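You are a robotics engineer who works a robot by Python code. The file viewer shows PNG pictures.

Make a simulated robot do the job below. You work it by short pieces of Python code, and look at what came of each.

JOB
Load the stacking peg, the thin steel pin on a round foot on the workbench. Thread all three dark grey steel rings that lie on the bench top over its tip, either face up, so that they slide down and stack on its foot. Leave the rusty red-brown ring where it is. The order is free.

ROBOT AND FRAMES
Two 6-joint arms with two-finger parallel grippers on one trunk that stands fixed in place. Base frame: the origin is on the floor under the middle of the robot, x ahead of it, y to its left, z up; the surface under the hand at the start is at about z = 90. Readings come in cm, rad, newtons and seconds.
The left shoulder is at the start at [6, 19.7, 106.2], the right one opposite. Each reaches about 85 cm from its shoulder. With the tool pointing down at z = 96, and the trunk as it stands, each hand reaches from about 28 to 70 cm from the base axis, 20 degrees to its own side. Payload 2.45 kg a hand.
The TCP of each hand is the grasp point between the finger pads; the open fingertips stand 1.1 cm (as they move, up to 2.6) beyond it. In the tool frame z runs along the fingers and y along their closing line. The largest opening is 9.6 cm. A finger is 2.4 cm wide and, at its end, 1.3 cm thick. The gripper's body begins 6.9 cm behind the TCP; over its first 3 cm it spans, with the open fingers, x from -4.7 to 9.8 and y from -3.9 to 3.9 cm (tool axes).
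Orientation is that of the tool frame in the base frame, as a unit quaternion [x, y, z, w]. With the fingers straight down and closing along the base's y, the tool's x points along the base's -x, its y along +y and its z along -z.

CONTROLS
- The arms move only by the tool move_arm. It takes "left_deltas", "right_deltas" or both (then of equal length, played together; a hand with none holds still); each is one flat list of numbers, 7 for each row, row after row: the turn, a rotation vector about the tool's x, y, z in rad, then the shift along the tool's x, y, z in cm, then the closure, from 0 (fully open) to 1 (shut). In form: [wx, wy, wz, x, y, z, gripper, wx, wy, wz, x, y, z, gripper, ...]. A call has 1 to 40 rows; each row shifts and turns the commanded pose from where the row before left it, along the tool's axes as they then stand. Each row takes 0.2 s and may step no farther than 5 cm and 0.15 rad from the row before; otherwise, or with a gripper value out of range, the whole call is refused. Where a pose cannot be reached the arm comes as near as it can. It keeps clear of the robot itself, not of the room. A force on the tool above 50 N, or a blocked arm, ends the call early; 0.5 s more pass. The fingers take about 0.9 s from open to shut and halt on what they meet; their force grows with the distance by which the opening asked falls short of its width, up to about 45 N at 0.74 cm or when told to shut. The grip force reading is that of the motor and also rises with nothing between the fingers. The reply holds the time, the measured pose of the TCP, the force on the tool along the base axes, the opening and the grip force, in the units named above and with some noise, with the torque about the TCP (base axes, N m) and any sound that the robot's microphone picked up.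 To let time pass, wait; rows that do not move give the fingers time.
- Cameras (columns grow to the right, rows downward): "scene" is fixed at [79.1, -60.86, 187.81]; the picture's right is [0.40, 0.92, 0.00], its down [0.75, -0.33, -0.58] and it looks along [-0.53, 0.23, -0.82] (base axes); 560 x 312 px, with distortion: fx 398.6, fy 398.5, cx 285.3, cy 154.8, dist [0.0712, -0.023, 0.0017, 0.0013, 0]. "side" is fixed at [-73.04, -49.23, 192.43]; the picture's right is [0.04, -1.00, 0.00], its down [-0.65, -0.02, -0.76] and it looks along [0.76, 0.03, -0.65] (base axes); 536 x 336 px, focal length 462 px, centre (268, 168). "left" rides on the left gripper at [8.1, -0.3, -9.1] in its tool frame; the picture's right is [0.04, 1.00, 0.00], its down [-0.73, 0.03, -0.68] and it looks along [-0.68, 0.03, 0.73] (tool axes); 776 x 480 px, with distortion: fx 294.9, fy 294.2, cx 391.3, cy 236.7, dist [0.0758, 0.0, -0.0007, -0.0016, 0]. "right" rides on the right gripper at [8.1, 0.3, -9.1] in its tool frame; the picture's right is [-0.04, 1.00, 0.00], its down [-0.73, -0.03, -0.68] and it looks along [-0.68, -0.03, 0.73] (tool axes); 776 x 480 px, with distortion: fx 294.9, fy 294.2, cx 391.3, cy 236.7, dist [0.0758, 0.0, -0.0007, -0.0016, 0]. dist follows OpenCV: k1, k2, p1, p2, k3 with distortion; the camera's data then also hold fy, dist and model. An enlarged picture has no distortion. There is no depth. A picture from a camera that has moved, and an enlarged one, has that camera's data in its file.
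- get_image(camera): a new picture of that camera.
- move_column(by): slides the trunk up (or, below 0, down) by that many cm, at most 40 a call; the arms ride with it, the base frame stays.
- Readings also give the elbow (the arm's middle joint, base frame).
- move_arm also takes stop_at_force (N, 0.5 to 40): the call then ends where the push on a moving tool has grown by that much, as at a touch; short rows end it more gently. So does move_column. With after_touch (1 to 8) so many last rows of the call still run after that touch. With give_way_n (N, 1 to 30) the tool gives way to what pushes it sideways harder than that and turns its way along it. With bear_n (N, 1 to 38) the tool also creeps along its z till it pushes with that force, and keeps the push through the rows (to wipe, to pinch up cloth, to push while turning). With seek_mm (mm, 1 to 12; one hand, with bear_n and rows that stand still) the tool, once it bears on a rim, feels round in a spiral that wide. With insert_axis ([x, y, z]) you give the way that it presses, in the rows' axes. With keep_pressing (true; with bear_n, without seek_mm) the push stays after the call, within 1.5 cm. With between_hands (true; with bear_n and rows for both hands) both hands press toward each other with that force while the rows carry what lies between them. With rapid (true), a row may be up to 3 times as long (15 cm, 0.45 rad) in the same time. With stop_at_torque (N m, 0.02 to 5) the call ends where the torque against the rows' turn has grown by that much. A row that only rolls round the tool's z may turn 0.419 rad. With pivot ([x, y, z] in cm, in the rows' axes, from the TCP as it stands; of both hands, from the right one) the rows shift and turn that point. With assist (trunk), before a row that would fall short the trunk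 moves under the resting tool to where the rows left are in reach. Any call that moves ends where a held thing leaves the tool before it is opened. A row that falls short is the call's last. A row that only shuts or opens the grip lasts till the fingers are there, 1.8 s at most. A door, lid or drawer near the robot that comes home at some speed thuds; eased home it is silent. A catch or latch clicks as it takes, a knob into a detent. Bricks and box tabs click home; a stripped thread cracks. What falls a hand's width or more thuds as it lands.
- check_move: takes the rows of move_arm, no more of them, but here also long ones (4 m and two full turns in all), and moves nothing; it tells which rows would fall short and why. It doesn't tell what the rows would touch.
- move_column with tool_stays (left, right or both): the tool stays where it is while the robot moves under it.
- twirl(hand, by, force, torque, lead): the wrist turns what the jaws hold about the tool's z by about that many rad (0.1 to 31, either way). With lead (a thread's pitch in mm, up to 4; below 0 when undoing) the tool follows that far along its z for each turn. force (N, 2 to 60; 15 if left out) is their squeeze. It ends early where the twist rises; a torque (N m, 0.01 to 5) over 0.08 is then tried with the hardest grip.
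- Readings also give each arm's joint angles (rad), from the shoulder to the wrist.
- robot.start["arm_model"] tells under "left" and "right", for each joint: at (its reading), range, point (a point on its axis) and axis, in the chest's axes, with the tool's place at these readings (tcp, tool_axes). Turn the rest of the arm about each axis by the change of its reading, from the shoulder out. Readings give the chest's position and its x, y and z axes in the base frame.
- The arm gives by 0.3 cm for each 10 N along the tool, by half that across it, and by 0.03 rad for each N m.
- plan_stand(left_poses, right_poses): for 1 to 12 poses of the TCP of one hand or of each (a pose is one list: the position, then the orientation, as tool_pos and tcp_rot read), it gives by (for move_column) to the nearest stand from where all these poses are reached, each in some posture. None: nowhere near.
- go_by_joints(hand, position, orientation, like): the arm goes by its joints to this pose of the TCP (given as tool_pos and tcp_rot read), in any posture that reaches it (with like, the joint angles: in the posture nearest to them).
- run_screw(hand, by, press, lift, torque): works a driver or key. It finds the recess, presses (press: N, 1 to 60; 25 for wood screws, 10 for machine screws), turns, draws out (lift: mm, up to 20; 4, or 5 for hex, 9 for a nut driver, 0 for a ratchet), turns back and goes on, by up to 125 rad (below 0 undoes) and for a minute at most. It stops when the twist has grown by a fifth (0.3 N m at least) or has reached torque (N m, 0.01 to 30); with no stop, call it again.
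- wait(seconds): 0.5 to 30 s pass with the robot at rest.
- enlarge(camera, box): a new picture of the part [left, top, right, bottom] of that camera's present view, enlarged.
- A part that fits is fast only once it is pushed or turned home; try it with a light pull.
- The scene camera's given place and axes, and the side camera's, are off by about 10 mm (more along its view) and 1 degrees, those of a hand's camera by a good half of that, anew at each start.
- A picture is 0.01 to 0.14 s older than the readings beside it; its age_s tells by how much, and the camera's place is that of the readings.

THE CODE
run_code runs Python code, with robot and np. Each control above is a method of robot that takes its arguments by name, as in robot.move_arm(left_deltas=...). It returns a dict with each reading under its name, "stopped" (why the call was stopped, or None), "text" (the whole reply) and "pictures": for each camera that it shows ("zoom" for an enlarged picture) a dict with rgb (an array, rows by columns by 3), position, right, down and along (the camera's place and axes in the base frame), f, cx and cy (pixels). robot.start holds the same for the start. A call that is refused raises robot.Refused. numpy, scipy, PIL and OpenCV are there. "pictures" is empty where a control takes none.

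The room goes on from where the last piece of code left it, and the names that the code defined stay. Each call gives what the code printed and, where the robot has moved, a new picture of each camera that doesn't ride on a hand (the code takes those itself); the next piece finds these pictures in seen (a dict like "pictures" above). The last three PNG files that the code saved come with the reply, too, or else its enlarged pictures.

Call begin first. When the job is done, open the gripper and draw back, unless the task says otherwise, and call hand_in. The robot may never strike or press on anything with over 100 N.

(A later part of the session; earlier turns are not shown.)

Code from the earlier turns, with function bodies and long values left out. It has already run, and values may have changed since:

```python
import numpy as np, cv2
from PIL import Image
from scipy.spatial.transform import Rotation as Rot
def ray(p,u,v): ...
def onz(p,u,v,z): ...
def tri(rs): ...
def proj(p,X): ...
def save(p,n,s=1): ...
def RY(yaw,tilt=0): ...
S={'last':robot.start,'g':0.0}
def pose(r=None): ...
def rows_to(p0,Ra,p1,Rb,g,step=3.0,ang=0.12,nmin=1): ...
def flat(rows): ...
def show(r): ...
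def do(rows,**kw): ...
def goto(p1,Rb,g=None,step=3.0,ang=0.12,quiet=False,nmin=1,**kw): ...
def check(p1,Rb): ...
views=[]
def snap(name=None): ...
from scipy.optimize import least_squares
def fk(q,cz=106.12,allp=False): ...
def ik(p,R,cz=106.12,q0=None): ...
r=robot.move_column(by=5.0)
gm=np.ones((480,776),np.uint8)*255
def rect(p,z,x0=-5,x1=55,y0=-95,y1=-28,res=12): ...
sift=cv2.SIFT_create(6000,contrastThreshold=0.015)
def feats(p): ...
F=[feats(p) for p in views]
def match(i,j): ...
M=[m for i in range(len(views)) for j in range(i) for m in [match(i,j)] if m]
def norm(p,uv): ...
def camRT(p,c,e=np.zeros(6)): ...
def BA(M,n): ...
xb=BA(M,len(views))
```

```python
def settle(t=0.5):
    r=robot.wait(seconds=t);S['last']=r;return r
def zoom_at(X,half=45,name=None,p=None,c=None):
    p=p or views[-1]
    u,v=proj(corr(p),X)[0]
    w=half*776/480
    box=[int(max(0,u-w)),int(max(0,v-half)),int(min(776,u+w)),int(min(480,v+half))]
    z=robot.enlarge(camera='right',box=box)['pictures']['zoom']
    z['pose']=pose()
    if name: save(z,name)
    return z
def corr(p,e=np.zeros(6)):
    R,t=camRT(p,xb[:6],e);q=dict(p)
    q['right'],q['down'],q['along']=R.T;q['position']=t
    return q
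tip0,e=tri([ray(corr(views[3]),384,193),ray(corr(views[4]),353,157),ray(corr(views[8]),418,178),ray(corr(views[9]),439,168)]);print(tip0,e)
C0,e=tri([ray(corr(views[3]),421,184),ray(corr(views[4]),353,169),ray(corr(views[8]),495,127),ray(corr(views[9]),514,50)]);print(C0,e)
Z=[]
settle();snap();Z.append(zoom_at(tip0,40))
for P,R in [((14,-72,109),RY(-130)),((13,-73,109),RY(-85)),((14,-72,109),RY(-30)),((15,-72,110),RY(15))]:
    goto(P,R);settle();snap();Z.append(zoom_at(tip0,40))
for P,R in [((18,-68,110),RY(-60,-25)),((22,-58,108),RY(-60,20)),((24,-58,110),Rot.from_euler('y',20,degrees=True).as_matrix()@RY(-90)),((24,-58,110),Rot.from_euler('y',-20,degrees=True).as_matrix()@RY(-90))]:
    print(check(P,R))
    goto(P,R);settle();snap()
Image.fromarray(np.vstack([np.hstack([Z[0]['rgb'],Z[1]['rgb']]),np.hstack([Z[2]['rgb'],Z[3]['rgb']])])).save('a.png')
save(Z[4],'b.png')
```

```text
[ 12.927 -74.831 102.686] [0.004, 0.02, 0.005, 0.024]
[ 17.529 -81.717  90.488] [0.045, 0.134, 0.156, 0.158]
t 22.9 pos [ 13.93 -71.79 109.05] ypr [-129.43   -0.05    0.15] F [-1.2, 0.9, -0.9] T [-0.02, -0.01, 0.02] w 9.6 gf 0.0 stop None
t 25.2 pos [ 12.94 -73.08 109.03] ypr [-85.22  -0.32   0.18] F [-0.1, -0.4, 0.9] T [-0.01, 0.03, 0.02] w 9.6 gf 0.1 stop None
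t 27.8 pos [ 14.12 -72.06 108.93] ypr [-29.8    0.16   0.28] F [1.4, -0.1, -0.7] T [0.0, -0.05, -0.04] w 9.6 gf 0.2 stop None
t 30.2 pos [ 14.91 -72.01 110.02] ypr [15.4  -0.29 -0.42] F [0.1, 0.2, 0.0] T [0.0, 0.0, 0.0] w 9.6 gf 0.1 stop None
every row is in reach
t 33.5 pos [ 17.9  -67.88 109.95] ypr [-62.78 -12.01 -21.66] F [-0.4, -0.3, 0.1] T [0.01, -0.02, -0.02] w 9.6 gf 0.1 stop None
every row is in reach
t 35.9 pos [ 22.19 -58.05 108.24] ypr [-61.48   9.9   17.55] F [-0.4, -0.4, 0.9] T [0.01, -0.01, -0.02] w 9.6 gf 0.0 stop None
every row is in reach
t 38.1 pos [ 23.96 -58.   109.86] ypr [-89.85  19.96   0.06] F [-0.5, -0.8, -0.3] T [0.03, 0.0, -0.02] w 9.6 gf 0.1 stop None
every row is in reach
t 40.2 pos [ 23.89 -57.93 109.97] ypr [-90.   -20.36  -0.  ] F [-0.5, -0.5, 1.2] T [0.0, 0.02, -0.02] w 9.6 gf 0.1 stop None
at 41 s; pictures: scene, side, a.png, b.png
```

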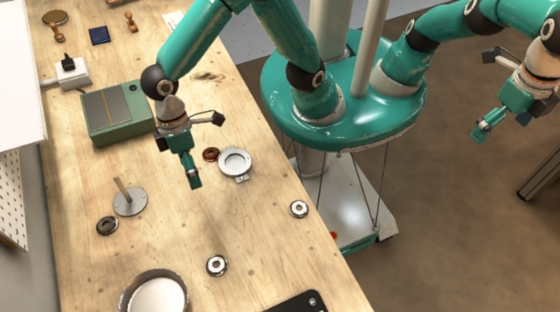

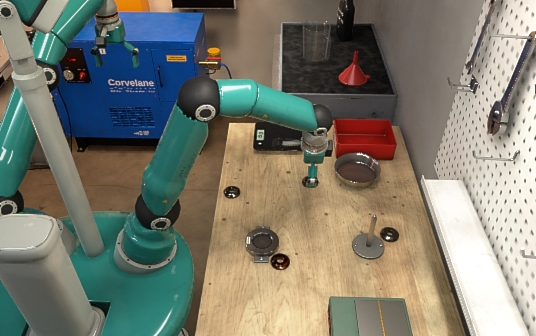

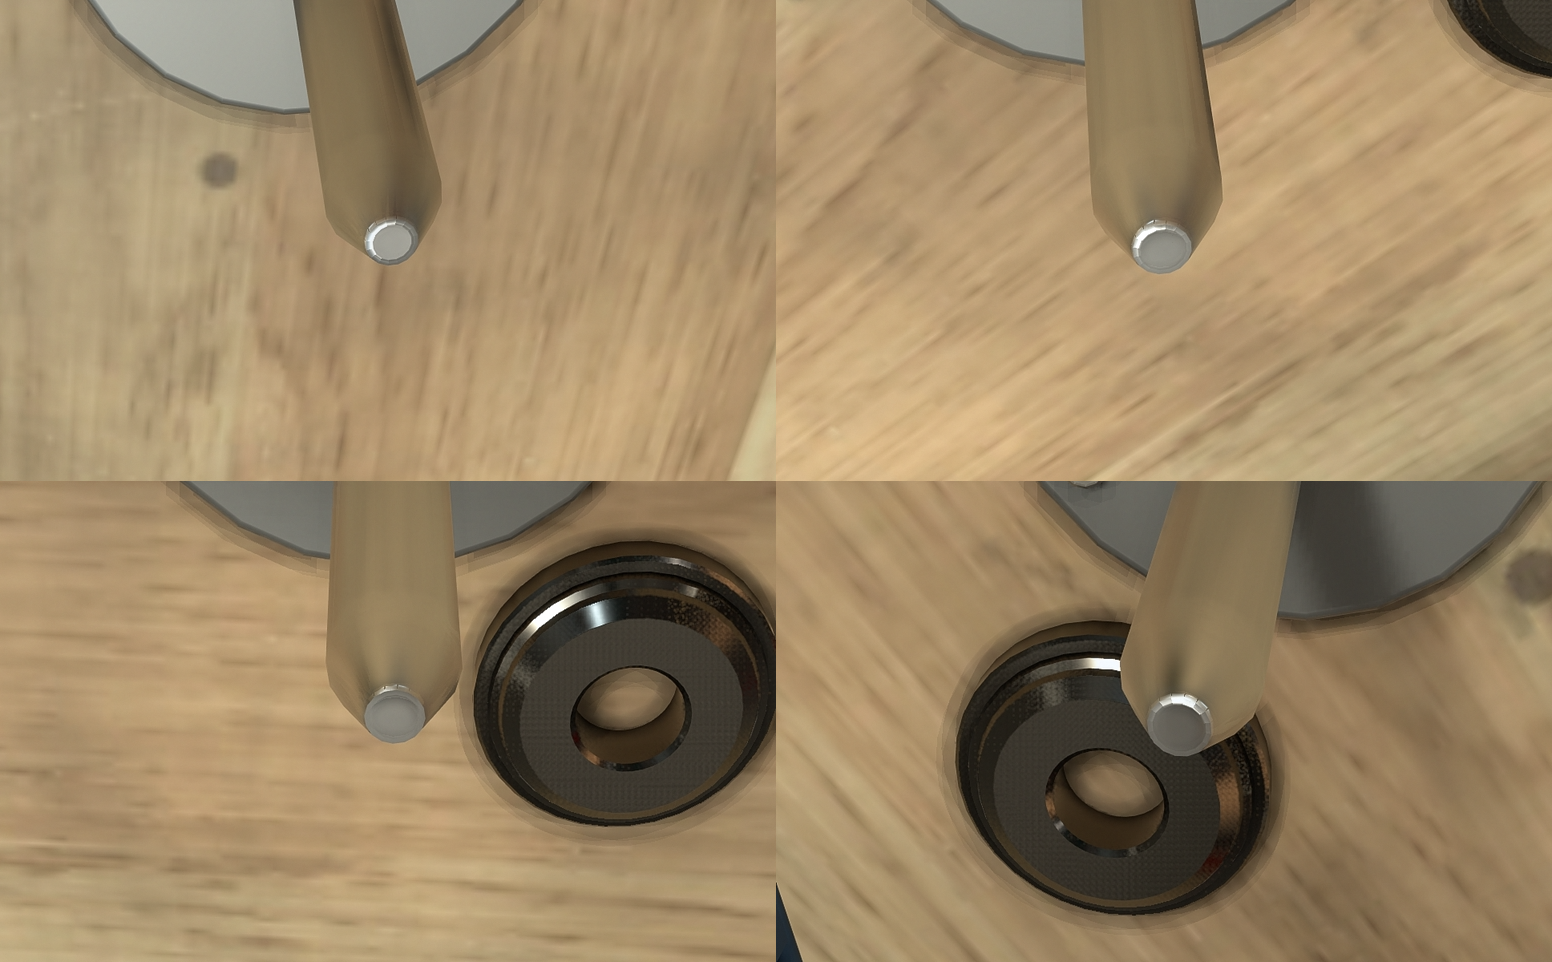

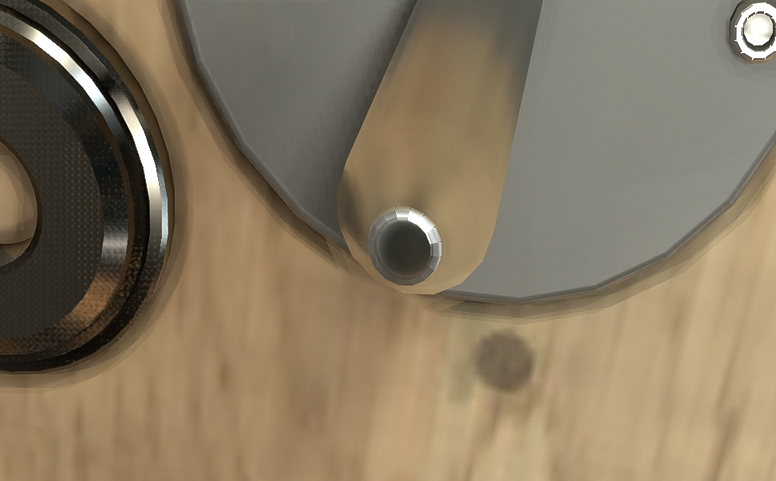

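```python
F=[feats(p) for p in views]
M=[m for i in range(len(views)) for j in range(i) for m in [match(i,j)] if m and i not in(4,7) and j not in (4,7)]
M=[(i,j,a[:25],b[:25]) for i,j,a,b in M]
xb=BA(M,len(views));EE=xb[7:].reshape(-1,6);print(EE)
tp=[(392,241),(1162-776,247),(395,716-481),(1179-776,728-481),(405,247)]
tip,e=tri([ray(corr(z),*t) for z,t in zip(Z,tp)]);print('tip',tip,e)
tip2,e=tri([ray(corr(z,EE[10+k]),*t) for k,(z,t) in enumerate(zip(Z,tp))]);print('tip',tip2,e)
# pin width
z=corr(Z[2]);a=onz(z,327,665-481,tip[2]-1);b=onz(z,461,665-481,tip[2]-1);print('pin dia',np.linalg.norm(a-b))
Cc,e=tri([ray(corr(Z[2],EE[12]),631,718-481),ray(corr(Z[3],EE[13]),1107-776,803-481)]);print('C top',Cc,e)
z=corr(Z[3]);print('hole',np.linalg.norm(onz(z,1045-776,803-481,Cc[2])-onz(z,1169-776,803-481,Cc[2])),'outer',np.linalg.norm(onz(z,956-776,765-481,Cc[2]-.6)-onz(z,1271-776,775-481,Cc[2]-.6)))
print('A',onz(corr(views[1]),498,54,Cc[2]),onz(corr(views[0]),390.5,95,Cc[2]))
print('B',onz(corr(views[2]),511,146,Cc[2]),onz(corr(views[1]),323,214,Cc[2]))
print('foot', tri([ray(corr(views[3]),388,97),ray(corr(views[8]),385,73),ray(corr(views[9]),390,102)]))
```

```text
rms 0.030741029678950194 c [-0.331  0.689  0.363 -0.007 -0.008 -0.012 90.064] sd [0.021 0.055 0.06  0.001 0.001 0.001 0.092]
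[[-0.001 -0.13   0.028 -0.002  0.    -0.   ]
 [-0.149  0.031  0.058  0.001  0.    -0.002]
 [-0.025 -0.013 -0.004  0.    -0.001 -0.   ]
 [ 0.039  0.064  0.     0.002 -0.     0.001]
 [-0.     0.    -0.    -0.     0.    -0.   ]
 [ 0.013  0.032 -0.051  0.001 -0.001 -0.   ]
 [ 0.006  0.051 -0.024  0.001 -0.    -0.001]
 [-0.    -0.     0.     0.    -0.     0.   ]
 [-0.029  0.018 -0.044 -0.002  0.001 -0.001]
 [-0.012  0.033 -0.007  0.001 -0.001  0.003]
 [-0.006 -0.005  0.024  0.    -0.001  0.001]
 [ 0.033 -0.015 -0.033 -0.    -0.001 -0.   ]
 [-0.001 -0.013  0.049 -0.001  0.001  0.   ]
 [-0.044 -0.02  -0.049 -0.002  0.001  0.   ]
 [-0.037 -0.067 -0.017 -0.    -0.     0.001]
 [ 0.107 -0.023  0.059 -0.001 -0.001 -0.001]
 [ 0.042 -0.003 -0.029  0.    -0.001 -0.001]
 [ 0.049 -0.019  0.042  0.    -0.001 -0.001]
 [-0.009  0.019  0.02  -0.001 -0.001  0.   ]]
tip [ 12.964 -74.718 103.142] [0.081, 0.041, 0.043, 0.041, 0.053]
tip [ 12.947 -74.782 103.052] [0.046, 0.009, 0.012, 0.015, 0.041]
pin dia 1.3503168883799914
C top [ 17.54  -81.573  91.374] [0.01, 0.01]
hole 2.1103938209351925 outer 5.382544335444175
A [ 33.829 -34.36   91.374] [ 33.886 -34.192  91.374]
B [ 39.142 -59.359  91.374] [ 39.217 -59.024  91.374]
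foot (array([ 12.929, -71.316,  90.969]), [0.066, 0.079, 0.013])
at 41 s; pictures: none, as the robot has not moved
```

```python
TIP=np.array([12.95,-74.76,103.07])
goto((30,-50,100),RY(-45),g=0.45);settle();show(S['last'])
goto((30,-50,94),RY(-45));settle();show(S['last'])
r=goto((30,-50,91.2),RY(-45),step=0.2,stop_at_force=3);print(r['text'])
r=settle();show(r)
goto(pose()[0]+[0,0,1.5],RY(-45))
goto(pose()[0],RY(-45),g=0.3,nmin=3);settle();show(S['last'])
r=goto((30,-50,91.0),RY(-45),step=0.15,stop_at_force=3)
r=settle();show(r)
goto((30,-50,98),RY(-45))
```

```text
t 42.7 pos [ 30.17 -50.01 100.01] ypr [-44.92   0.09  -0.21] F [-0.1, -1.6, -0.4] T [-0.01, -0.03, -0.03] w 5.32 gf 0.0 stop None
t 43.2 pos [ 30.18 -50.05 100.03] ypr [-44.92   0.    -0.  ] F [-0.2, -0.3, -0.4] T [0.0, 0.03, -0.01] w 5.32 gf 0.0 stop None
t 44.2 pos [ 29.77 -49.91  93.92] ypr [-44.92   0.    -0.  ] F [0.0, -1.0, 0.4] T [0.04, -0.03, 0.02] w 5.32 gf 0.1 stop None
t 44.7 pos [ 29.77 -49.87  93.95] ypr [-44.92   0.    -0.  ] F [-0.5, -1.2, -0.1] T [-0.02, 0.02, -0.01] w 5.32 gf 0.0 stop None
t 47.2 pos [ 30.05 -50.02  92.37] ypr [-44.92   0.    -0.  ] F [-1.1, -1.0, 1.9] T [0.02, 0.02, 0.03] w 5.32 gf 0.1 stop stopped in row 10 (right hand): the force on the tool changed by as much as was asked; the commanded pose now lies on the row's line, as far along as the tool got
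time: 47.2
left_tool_pos: [50.6, -0.71, 126.56]
left_tcp_rot: [0.0, 1.0, 0.0, -0.001]
left_wrist_force: [0.1, -0.1, 0.1]
left_wrist_torque: [0.01, 0.0, 0.01]
left_grip_width: 9.6
left_grip_force: 0.0
left_joint angles: [-0.623, 0.862, 0.0, 0.503, -0.307, 1.97, 0.531]
left_elbow: [28.43, 11.08, 134.76]
right_tool_pos: [30.05, -50.02, 92.37]
right_tcp_rot: [0.382, 0.924, 0.0, 0.0]
right_wrist_force: [-1.1, -1.0, 1.9]
right_wrist_torque: [0.02, 0.02, 0.03]
right_grip_width: 5.32
right_grip_force: 0.1
right_joint angles: [0.848, 0.304, 0.0, 2.035, -0.428, 0.578, 0.271]
right_elbow: [14.79, -39.6, 136.88]
right joints allow a turn about the tool's z of: [2.618, -3.316]
trunk travel left (down, up): [-58.7, 0.3]
chest position: [0.13, -0.04, 111.08]
chest axes: [[1.0, 0.0, -0.0003], [0.0, 1.0, -0.0001], [0.0003, 0.0001, 1.0]]
stopped in row 10 (right hand): the force on the tool changed by as much as was asked; the commanded pose now lies on the row's line, as far along as the tool got
t 47.7 pos [ 30.05 -50.02  92.37] ypr [-44.92   0.    -0.  ] F [-1.7, -0.5, 2.8] T [0.04, 0.0, 0.0] w 5.32 gf 0.1 stop None
t 48.5 pos [ 30.04 -49.94  93.81] ypr [-45.43  -0.04   0.11] F [0.9, -0.4, -0.1] T [-0.01, 0.02, -0.01] w 5.32 gf 0.0 stop None
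t 49.2 pos [ 30.19 -49.99  93.84] ypr [-44.92   0.11   0.04] F [0.4, -0.1, -0.6] T [0.03, -0.02, 0.01] w 6.74 gf 0.1 stop None
t 49.7 pos [ 30.18 -49.99  93.84] ypr [-44.92   0.11   0.04] F [-0.2, 0.2, 0.0] T [-0.01, -0.01, -0.01] w 6.74 gf 0.0 stop None
t 53.0 pos [ 29.79 -50.08  92.13] ypr [-44.92   0.11   0.04] F [-1.3, 1.2, 2.0] T [0.01, 0.02, 0.07] w 6.74 gf 0.1 stop stopped in row 14 (right hand): the force on the tool changed by as much as was asked; the commanded pose now lies on the row's line, as far along as the tool got
t 53.5 pos [ 29.79 -50.08  92.13] ypr [-44.92   0.11   0.04] F [-1.2, -0.5, 1.7] T [0.03, -0.03, 0.0] w 6.74 gf 0.1 stop None
t 54.9 pos [ 30.14 -49.89  97.94] ypr [-44.92   0.06   0.15] F [0.7, 0.3, 0.2] T [-0.03, 0.0, -0.03] w 6.74 gf 0.0 stop None
at 55 s; pictures: scene, side
```

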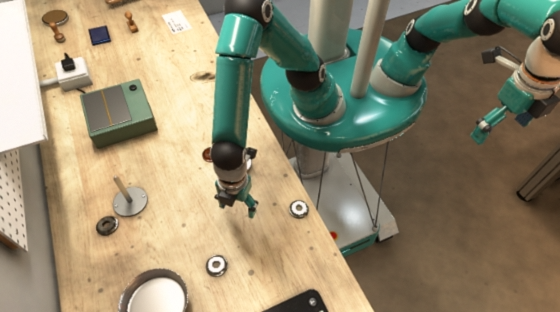

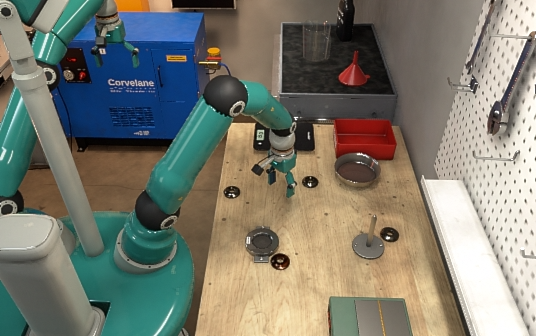

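```python
def fine(P,R,tol=0.07,n=4,gain=0.8):
    P=np.array(P,float)
    for i in range(n):
        p,Ra=pose()
        w=Rot.from_matrix(Ra.T@R).as_rotvec()
        if np.linalg.norm(P-p)<tol and np.linalg.norm(w)<0.008: break
        d=Ra.T@(P-p)*gain
        do([list(w*gain)+list(d)+[S['g']],[0]*6+[S['g']]])
    show(S['last'])
def rel(d,step=1.0,g=None,pad=0,**kw):
    # shift in base frame relative to the commanded pose
    if g is not None:S['g']=g
    p,R=pose();d=np.array(d,float)
    n=int(max(1,np.ceil(np.linalg.norm(d)/step)))
    r=do([[0,0,0]+list(R.T@d/n)+[S['g']]]*n+[[0]*6+[S['g']]]*pad,**kw);show(r);return r
def circ(p,c,r,n=90):
    a=np.linspace(0,2*np.pi,n)
    return proj(p,np.array(c)+np.c_[r*np.cos(a),r*np.sin(a),0*a])
def overlay(z,items,name):
    im=z['rgb'].copy();q=corr(z)
    for c,r,col in items:
        for u,v in circ(q,c,r): cv2.circle(im,(int(round(u)),int(round(v))),1,col,-1)
    Image.fromarray(im).save(name)
B=np.array([39.17,-59.2,91.3])
goto((B[0],B[1],97),RY(-45),g=0.25);settle();snap('a.png')
zb=zoom_at(B-[0,0,.5],70)
overlay(zb,[(B,1.05,(255,0,0)),(B-[0,0,.7],2.67,(0,255,0))],'b.png')
```

```text
t 56.5 pos [ 39.07 -59.29  97.12] ypr [-44.92   0.11   0.04] F [0.1, -0.9, -0.2] T [-0.03, -0.04, -0.03] w 7.21 gf 0.1 stop None
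at 57 s; pictures: scene, side, a.png, b.png
```

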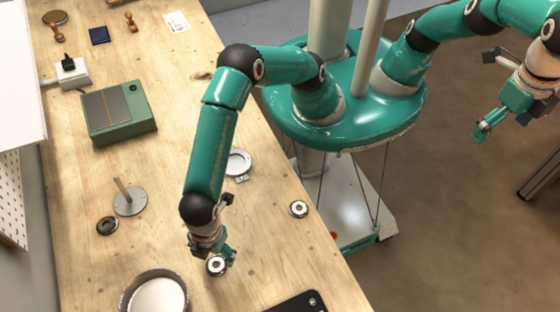

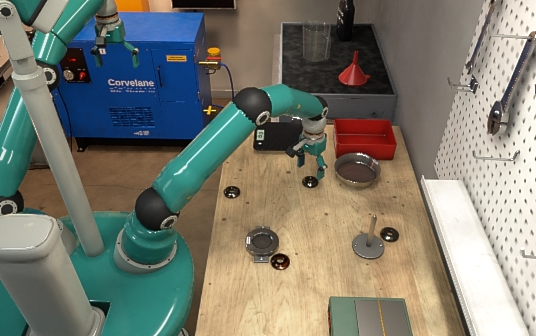

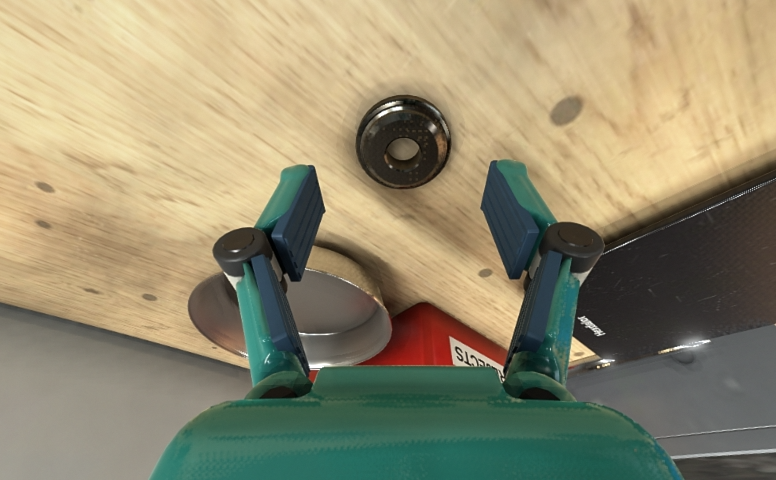

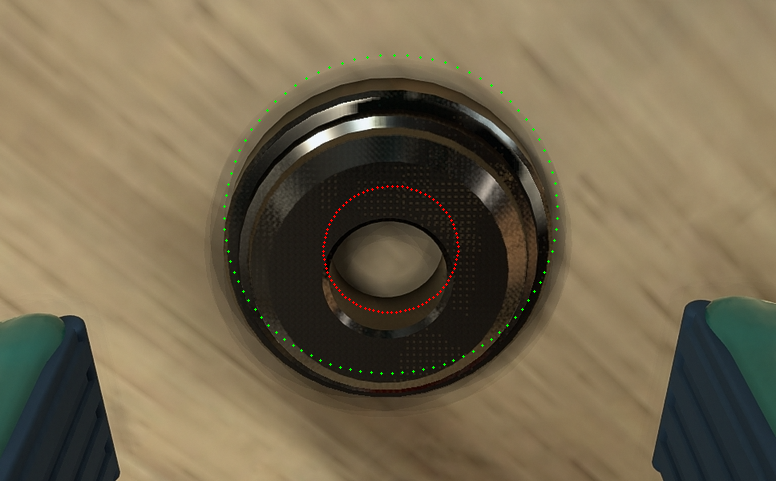

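```python
goto((B[0],B[1],98),RY(-125));settle();snap()
zb2=zoom_at(B-[0,0,.5],70,'a.png')
goto((B[0],B[1],97),RY(-45));settle();snap()
zb3=zoom_at(B-[0,0,.5],70,'b.png')
```

```text
t 59.9 pos [ 39.23 -59.33  97.83] ypr [-125.23   -0.06   -0.36] F [-0.7, 0.3, -0.3] T [0.02, 0.03, -0.04] w 7.21 gf 0.0 stop None
t 63.2 pos [ 39.16 -59.12  96.96] ypr [-45.28   0.11   0.04] F [0.4, 0.4, 0.3] T [0.01, 0.0, 0.01] w 7.21 gf 0.1 stop None
at 64 s; pictures: scene, side, a.png, b.png
```

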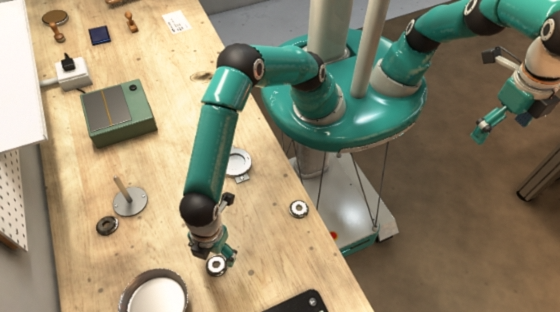

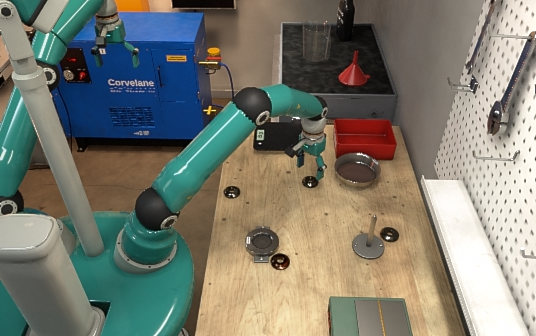

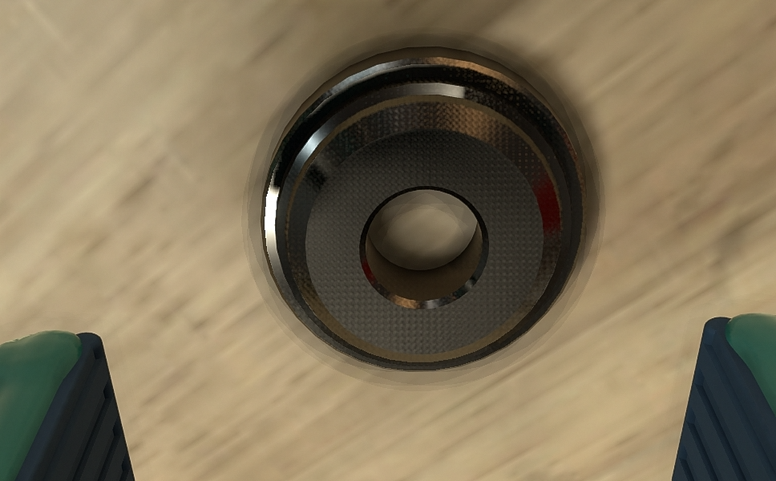

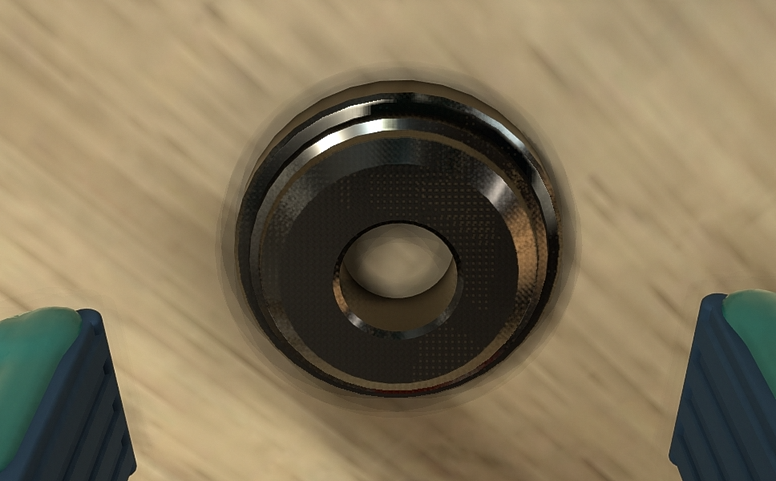

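```python
B,e=tri([ray(corr(zb2),424.5,247),ray(corr(zb3),398.5,279.5),ray(corr(zb),386.5,278)]);print(B,e)
z=corr(zb3);print('hole',np.linalg.norm(onz(z,333,279,B[2])-onz(z,464,279,B[2])),'outer',np.linalg.norm(onz(z,236,245,90.4)-onz(z,562,240,90.4)))
goto((B[0],B[1],94),RY(-45));fine((B[0],B[1],94),RY(-45))
r=rel((0,0,-1.45),step=0.25,stop_at_force=4)
fine((B[0],B[1],92.55),RY(-45))
settle();snap('a.png')
```

```text
[ 39.597 -59.577  91.104] [0.005, 0.099, 0.097]
hole 2.1150231343432218 outer 5.365208423134752
t 64.5 pos [ 39.67 -59.6   93.99] ypr [-45.18  -0.42  -0.18] F [-0.6, -0.3, -0.2] T [0.01, 0.03, 0.0] w 7.21 gf 0.0 stop None
t 65.7 pos [ 39.56 -59.55  94.04] ypr [-45.03   0.15  -0.06] F [-0.2, 0.2, -0.7] T [0.0, 0.04, -0.03] w 7.21 gf 0.1 stop None
t 67.4 pos [ 39.55 -59.61  92.61] ypr [-45.03   0.15  -0.06] F [-0.2, -0.1, 0.8] T [0.01, 0.0, -0.05] w 7.21 gf 0.1 stop None
t 67.9 pos [ 39.57 -59.6   92.61] ypr [-45.03   0.15  -0.06] F [0.9, 0.5, 0.2] T [-0.02, 0.0, 0.02] w 7.21 gf 0.1 stop None
at 68 s; pictures: scene, side, a.png
```

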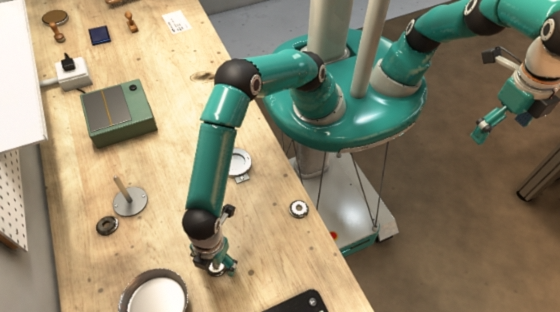

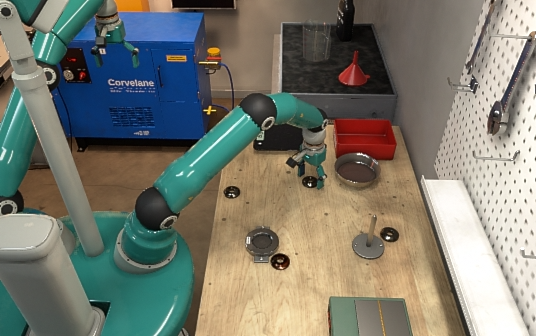

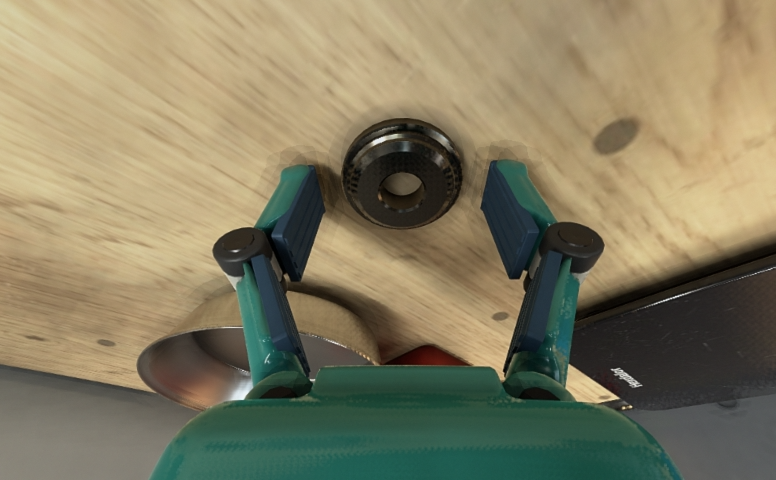

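```python
rel((0,0,-0.13),pad=1)
def grip(gs,pad=2):
    S['g']=gs[-1]
    r=do([[0]*6+[g] for g in gs]+[[0]*6+[gs[-1]]]*pad);show(r);return r
grip([0.33,0.39,0.43,0.46,0.5,0.54,0.58])
settle();snap();g1=zoom_at(B,80,'a.png');pg=pose()
rel((0,0,3),step=0.5);r=settle();show(r)
snap();g2=zoom_at(B+[0,0,3],80,'b.png')
```

```text
t 68.9 pos [ 39.76 -59.65  92.45] ypr [-45.03   0.15  -0.06] F [0.3, 0.1, -0.4] T [-0.01, 0.03, 0.0] w 7.21 gf 0.0 stop None
t 71.9 pos [ 39.71 -59.43  92.47] ypr [-45.28  -0.15   0.06] F [0.5, -1.0, 2.8] T [-0.03, -0.06, 0.0] w 5.34 gf 43.9 stop None
t 74.0 pos [ 39.68 -59.6   95.4 ] ypr [-45.03  -0.3    0.12] F [0.4, -0.7, -1.0] T [0.01, -0.04, -0.02] w 5.34 gf 44.2 stop None
t 74.5 pos [ 39.67 -59.61  95.35] ypr [-45.03  -0.3    0.12] F [-0.2, -0.5, -1.6] T [-0.02, 0.0, 0.01] w 5.34 gf 44.1 stop None
at 74 s; pictures: scene, side, a.png, b.png
```

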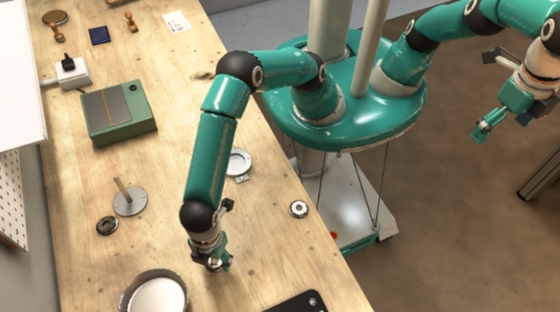

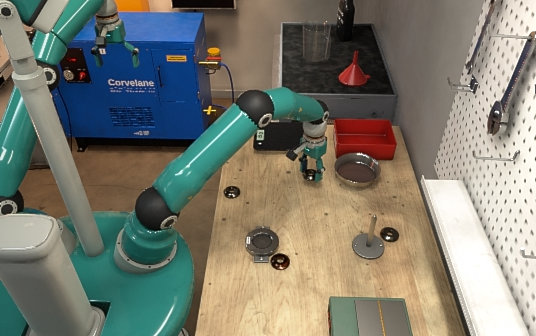

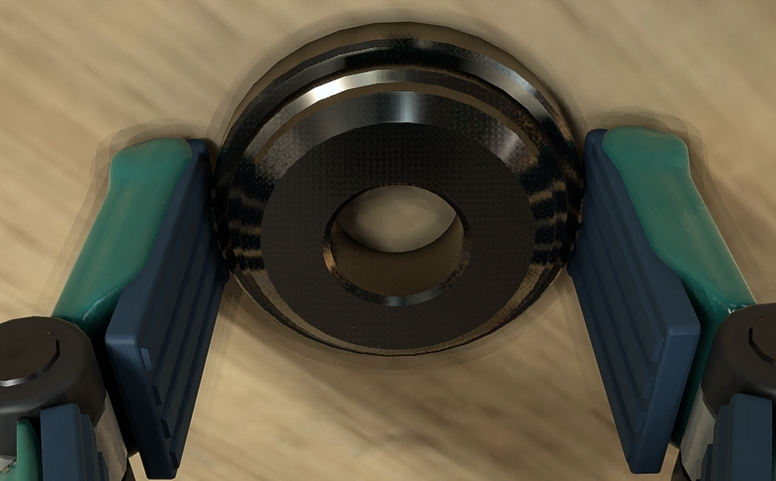

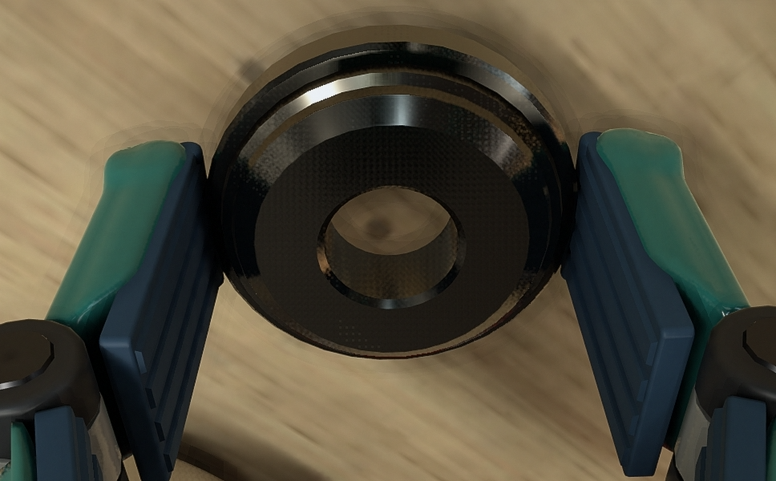

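```python
def in_tool(z,u,v,tz):
    p,R=z['pose'];o,d=ray(corr(z),u,v)
    o=R.T@(o-p);d=R.T@d
    return o+d*(tz-o[2])/d[2]
def hole_fit(z,pts,tz):
    P=np.array([in_tool(z,u,v,tz)[:2] for u,v in pts])
    s=least_squares(lambda x:np.linalg.norm(P-x[:2],axis=1)-x[2],[0,0,1]);return s.x
tz=92.47-91.2
print(hole_fit(g1,[(322,250),(472,240),(395,183),(399,306)],tz))
h=hole_fit(g2,[(317,252),(466,243),(390,185),(394,309)],tz);print(h)
H=np.array([h[0],h[1],tz])
Rp=RY(-80)
def over(zt,H,R=Rp):
    o=R@H
    return np.array([TIP[0]-o[0],TIP[1]-o[1],zt])
goto((B[0],B[1],108),RY(-45),step=2)
print(check(over(108,H),Rp))
goto(over(108,H),Rp,step=2)
goto(over(106.3,H),Rp,step=1);fine(over(106.3,H),Rp);settle();snap('a.png')
z=zoom_at(TIP+[0,0,1.5],80)
p,R=pose()
overlay(z,[(p+R@H,1.05,(255,0,0)),(TIP,0.25,(0,255,0)),([TIP[0],TIP[1],(p+R@H)[2]],0.67,(0,255,255))],'b.png')
```

```text
[-0.124 -0.086  1.056]
[-0.127 -0.021  1.069]
t 76.3 pos [ 39.56 -59.58 107.95] ypr [-45.03  -0.19   0.17] F [0.1, 0.5, -1.6] T [0.01, 0.0, 0.01] w 5.34 gf 44.3 stop None
every row is in reach
t 80.1 pos [ 12.94 -74.45 108.17] ypr [-79.86   0.4   -0.12] F [0.2, 1.4, -1.5] T [0.04, -0.03, 0.0] w 5.34 gf 44.0 stop None
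t 80.9 pos [ 12.99 -74.7  106.33] ypr [-80.43  -0.1   -0.24] F [-1.5, -0.1, -1.9] T [0.0, 0.0, 0.02] w 5.34 gf 44.2 stop None
t 83.2 pos [ 12.94 -74.7  106.4 ] ypr [-79.86   0.28   0.38] F [0.4, 0.0, -1.2] T [-0.01, 0.02, -0.02] w 5.34 gf 43.9 stop None
at 84 s; pictures: scene, side, a.png, b.png
```

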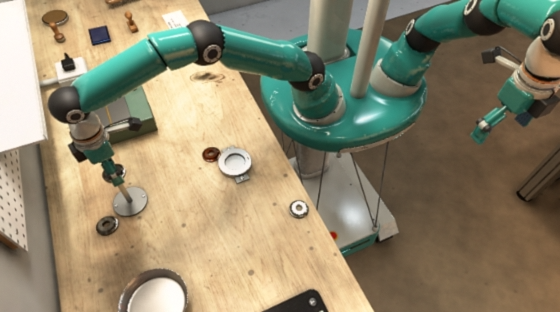

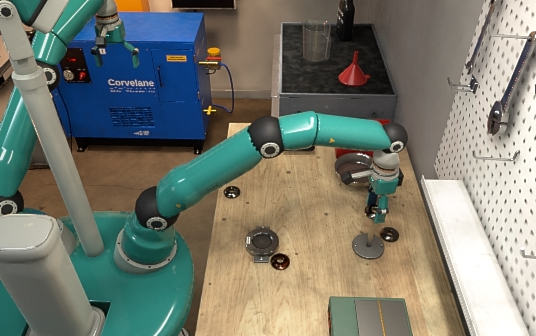

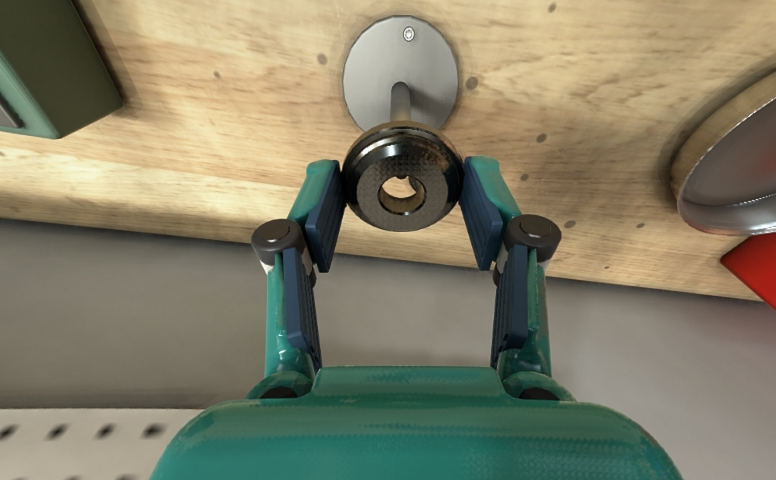

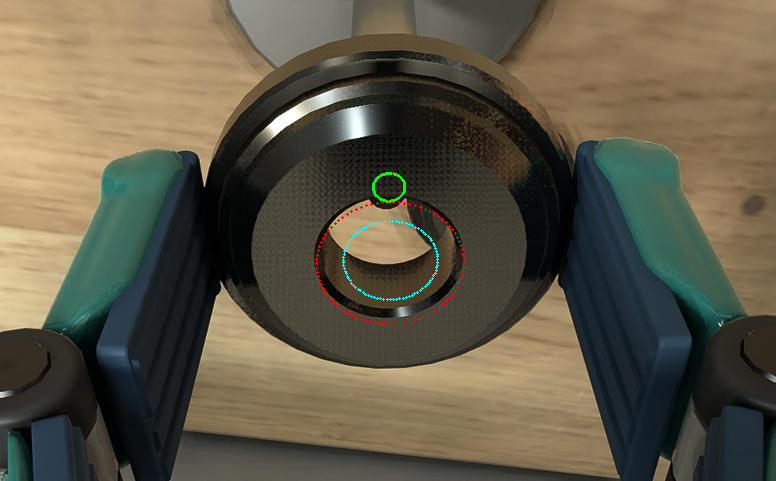

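```python
r=rel((0,0,-3.6),step=0.3,stop_at_force=4)
settle();show(S['last']);snap();z=zoom_at(TIP,80,'a.png')
```

```text
t 86.0 pos [ 13.08 -74.81 104.33] ypr [-79.86   0.34   0.13] F [0.5, -3.1, -0.8] T [-0.05, 0.01, 0.01] w 5.34 gf 44.2 stop stopped in row 9 (right hand): the force on the tool changed by as much as was asked; the commanded pose now lies on the row's line, as far along as the tool got
t 86.5 pos [ 13.08 -74.81 104.32] ypr [-79.86   0.32  -0.03] F [0.3, -3.4, -1.3] T [-0.09, 0.03, 0.02] w 5.34 gf 44.2 stop None
at 86 s; pictures: scene, side, a.png
```

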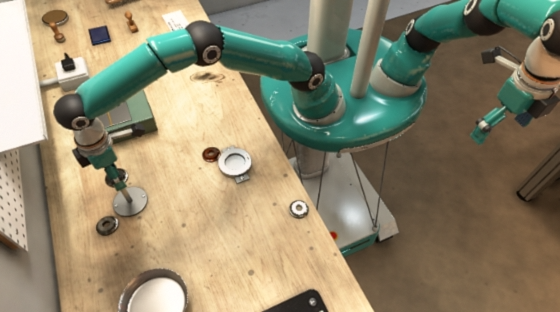

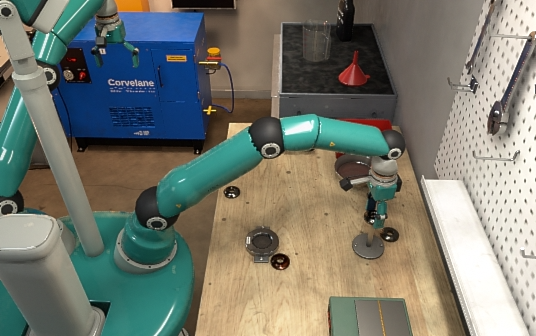

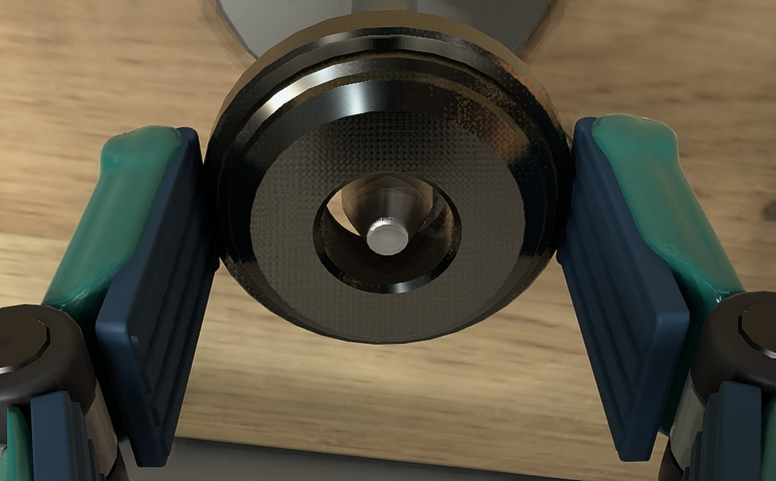

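```python
rel((0,-0.15,0),pad=1);r=settle(1);show(r)
r=rel((0,0,-1.5),step=0.3,stop_at_force=4)
r=settle(1);show(r);snap();z=zoom_at(TIP,80,'a.png')
```

```text
t 86.9 pos [ 13.09 -74.83 104.31] ypr [-79.86   0.35   0.29] F [0.9, 0.6, -2.3] T [-0.02, 0.03, 0.0] w 5.34 gf 43.5 stop None
t 87.9 pos [ 13.12 -74.84 104.3 ] ypr [-79.86   0.26   0.22] F [0.4, -0.2, -1.8] T [0.01, 0.0, -0.01] w 5.34 gf 44.1 stop None
t 89.6 pos [ 13.13 -74.72 102.83] ypr [-79.86   0.26   0.22] F [0.1, -0.1, -2.1] T [0.01, 0.01, 0.01] w 5.34 gf 43.8 stop None
t 90.6 pos [ 13.13 -74.72 102.86] ypr [-79.86   0.26   0.22] F [-0.1, 0.1, -1.0] T [-0.02, -0.02, -0.01] w 5.34 gf 44.1 stop None
at 91 s; pictures: scene, side, a.png
```

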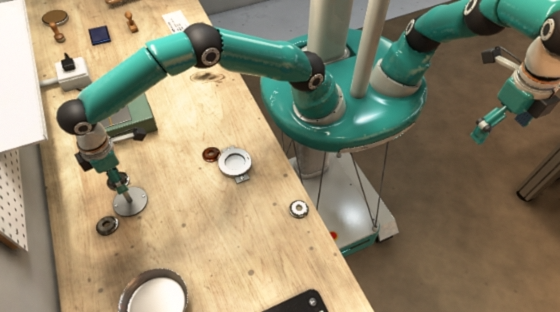

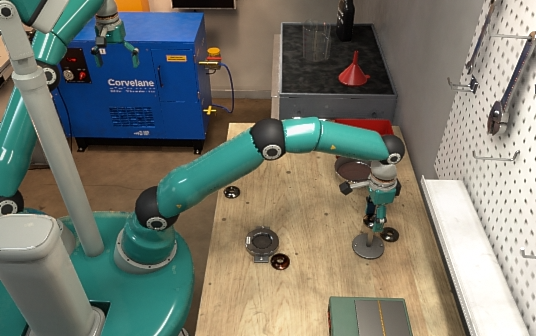

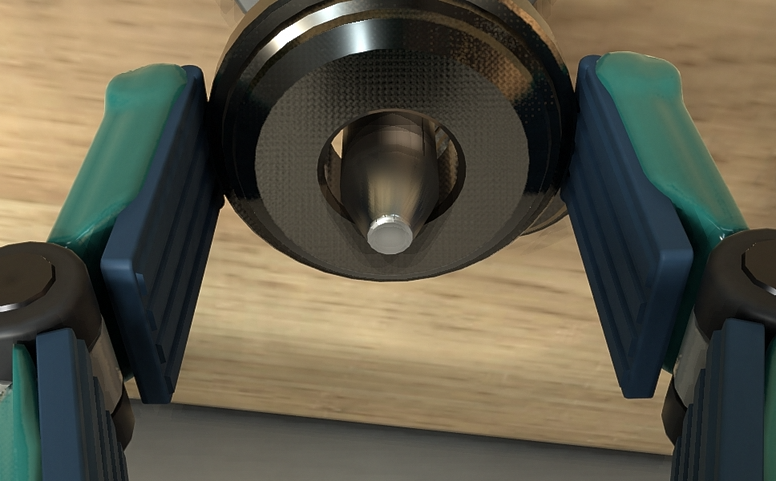

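```python
r=rel((0,-0.05,-5.4),step=0.4,stop_at_force=4)
r=settle(0.6);show(r);snap('a.png')
```

```text
t 93.9 pos [ 12.84 -74.88  97.35] ypr [-79.86   0.35   0.29] F [-0.7, -0.1, -2.0] T [-0.02, 0.0, 0.02] w 5.34 gf 44.3 stop None
t 94.5 pos [ 12.88 -74.91  97.35] ypr [-79.86   0.26   0.22] F [-0.6, 0.1, -1.8] T [-0.01, -0.01, 0.0] w 5.34 gf 43.9 stop None
at 94 s; pictures: scene, side, a.png
```

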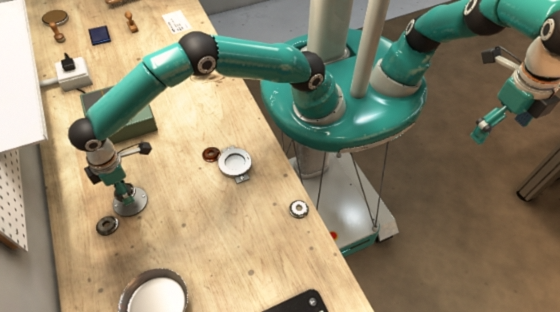

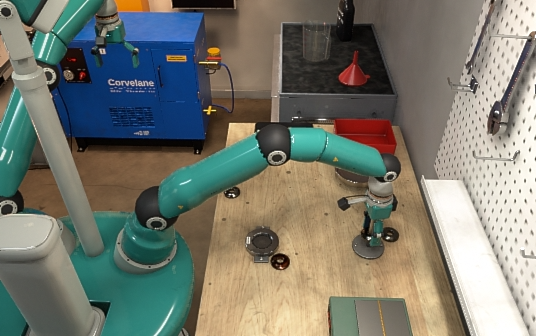

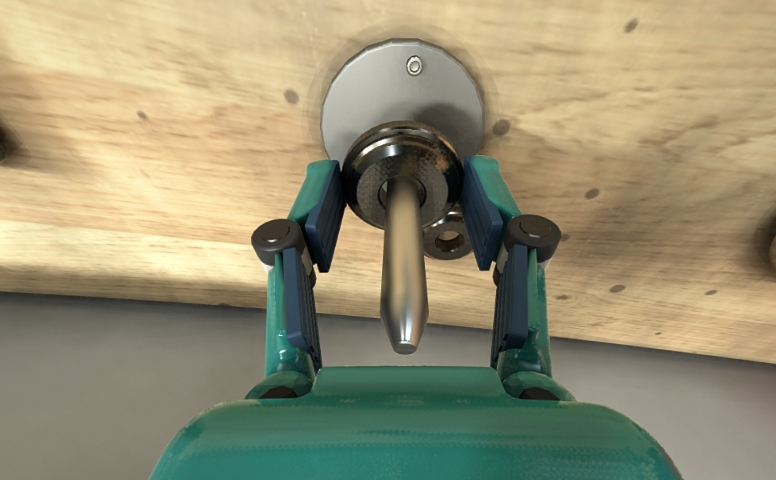

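```python
r=rel((0,0,-0.5),step=0.25,stop_at_force=3)
r=grip([0.5,0.46,0.44,0.42,0.38,0.3,0.25]);print([l for l in r['text'].split('\n') if 'sound' in l or 'heard' in l])
settle();snap('a.png')
rel((0,0,11),step=1.5);settle();snap();z=zoom_at([TIP[0],TIP[1],92],70,'b.png')
```

```text
t 95.4 pos [ 13.05 -74.8   96.92] ypr [-79.86   0.26   0.22] F [-0.6, -0.2, -1.9] T [-0.02, -0.01, 0.03] w 5.34 gf 44.1 stop None
t 97.9 pos [ 13.02 -74.75  96.95] ypr [-79.93   0.41   0.05] F [0.1, 0.6, -0.2] T [0.0, -0.01, -0.01] w 7.23 gf 0.1 stop None
[]
t 100.5 pos [ 12.99 -74.88 107.69] ypr [-79.93   0.41   0.05] F [-0.1, -0.5, 0.0] T [-0.02, 0.0, 0.01] w 7.23 gf 0.1 stop None
at 101 s; pictures: scene, side, a.png, b.png
```

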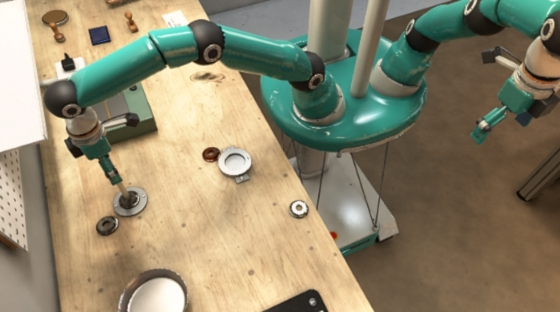

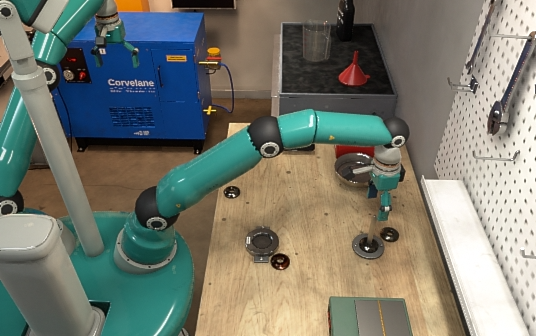

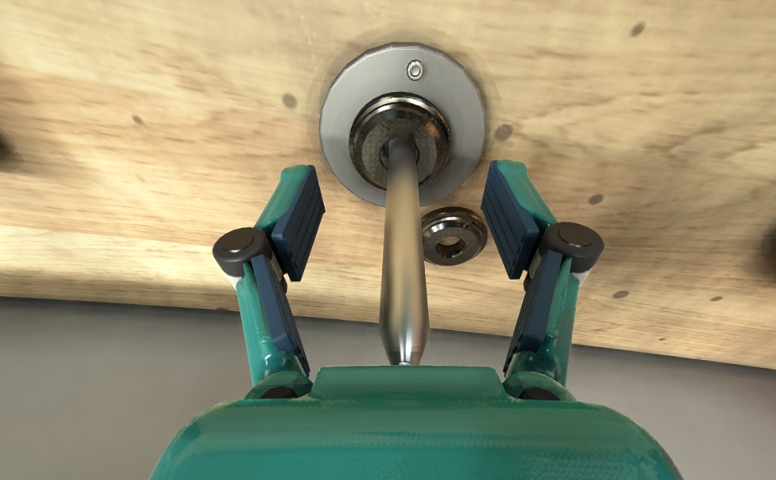

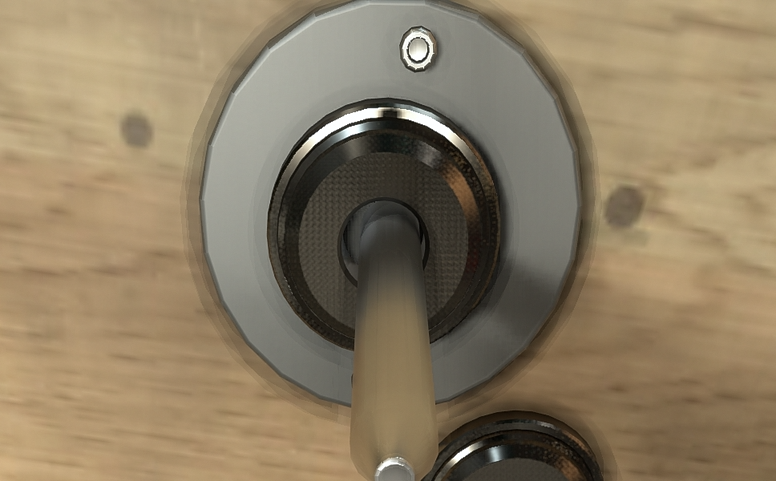

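```python
A=np.array([33.86,-34.3,91.2])
goto((16,-70,110),RY(-80),step=2)
print(check((A[0],A[1],104),RY(-80)))
print(ik(np.array([A[0],A[1],92.4]),RY(-20),111.08,[0.3,0.2,0,2.2,-0.5,0.6,0]))
goto((A[0],A[1],104),RY(-80))
print(check((A[0],A[1],98),RY(-80)))
goto((A[0],A[1],98),RY(-80));settle();snap();za1=zoom_at(A-[0,0,.5],70,'a.png')
print(check((A[0],A[1],97),RY(-10)))
goto((A[0],A[1],97),RY(-10));settle();snap();za2=zoom_at(A-[0,0,.5],70,'b.png')
print(check((A[0],A[1],92.4),RY(-10)));print(S['last']['right_joint angles'])
```

```text
t 102.2 pos [ 15.86 -69.97 110.16] ypr [-79.77  -0.09  -0.07] F [0.2, 0.3, 0.1] T [0.03, 0.01, -0.05] w 7.23 gf 0.1 stop None
every row is in reach
(array([ 0.424,  0.296,  0.   ,  2.32 , -0.729,  0.488,  0.57 ]), np.float64(2.2081988278015135e-14))
t 105.5 pos [ 34.09 -34.45 104.26] ypr [-80.34  -0.13   0.34] F [-0.3, 1.5, 0.1] T [-0.01, 0.03, 0.0] w 7.23 gf 0.1 stop None
every row is in reach
t 106.5 pos [ 33.91 -34.03  98.06] ypr [-80.35   0.34   0.13] F [0.5, 0.0, -0.6] T [-0.05, -0.05, 0.03] w 7.23 gf 0.0 stop None
every row is in reach
t 109.5 pos [ 33.81 -34.59  96.9 ] ypr [-9.98  0.12 -0.1 ] F [-0.2, -0.5, 1.2] T [-0.02, 0.0, 0.01] w 7.23 gf 0.0 stop None
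every row is in reach
[0.38, 0.169, 0.0, 2.285, -0.576, 0.634, 0.253]
at 110 s; pictures: scene, side, a.png, b.png
```

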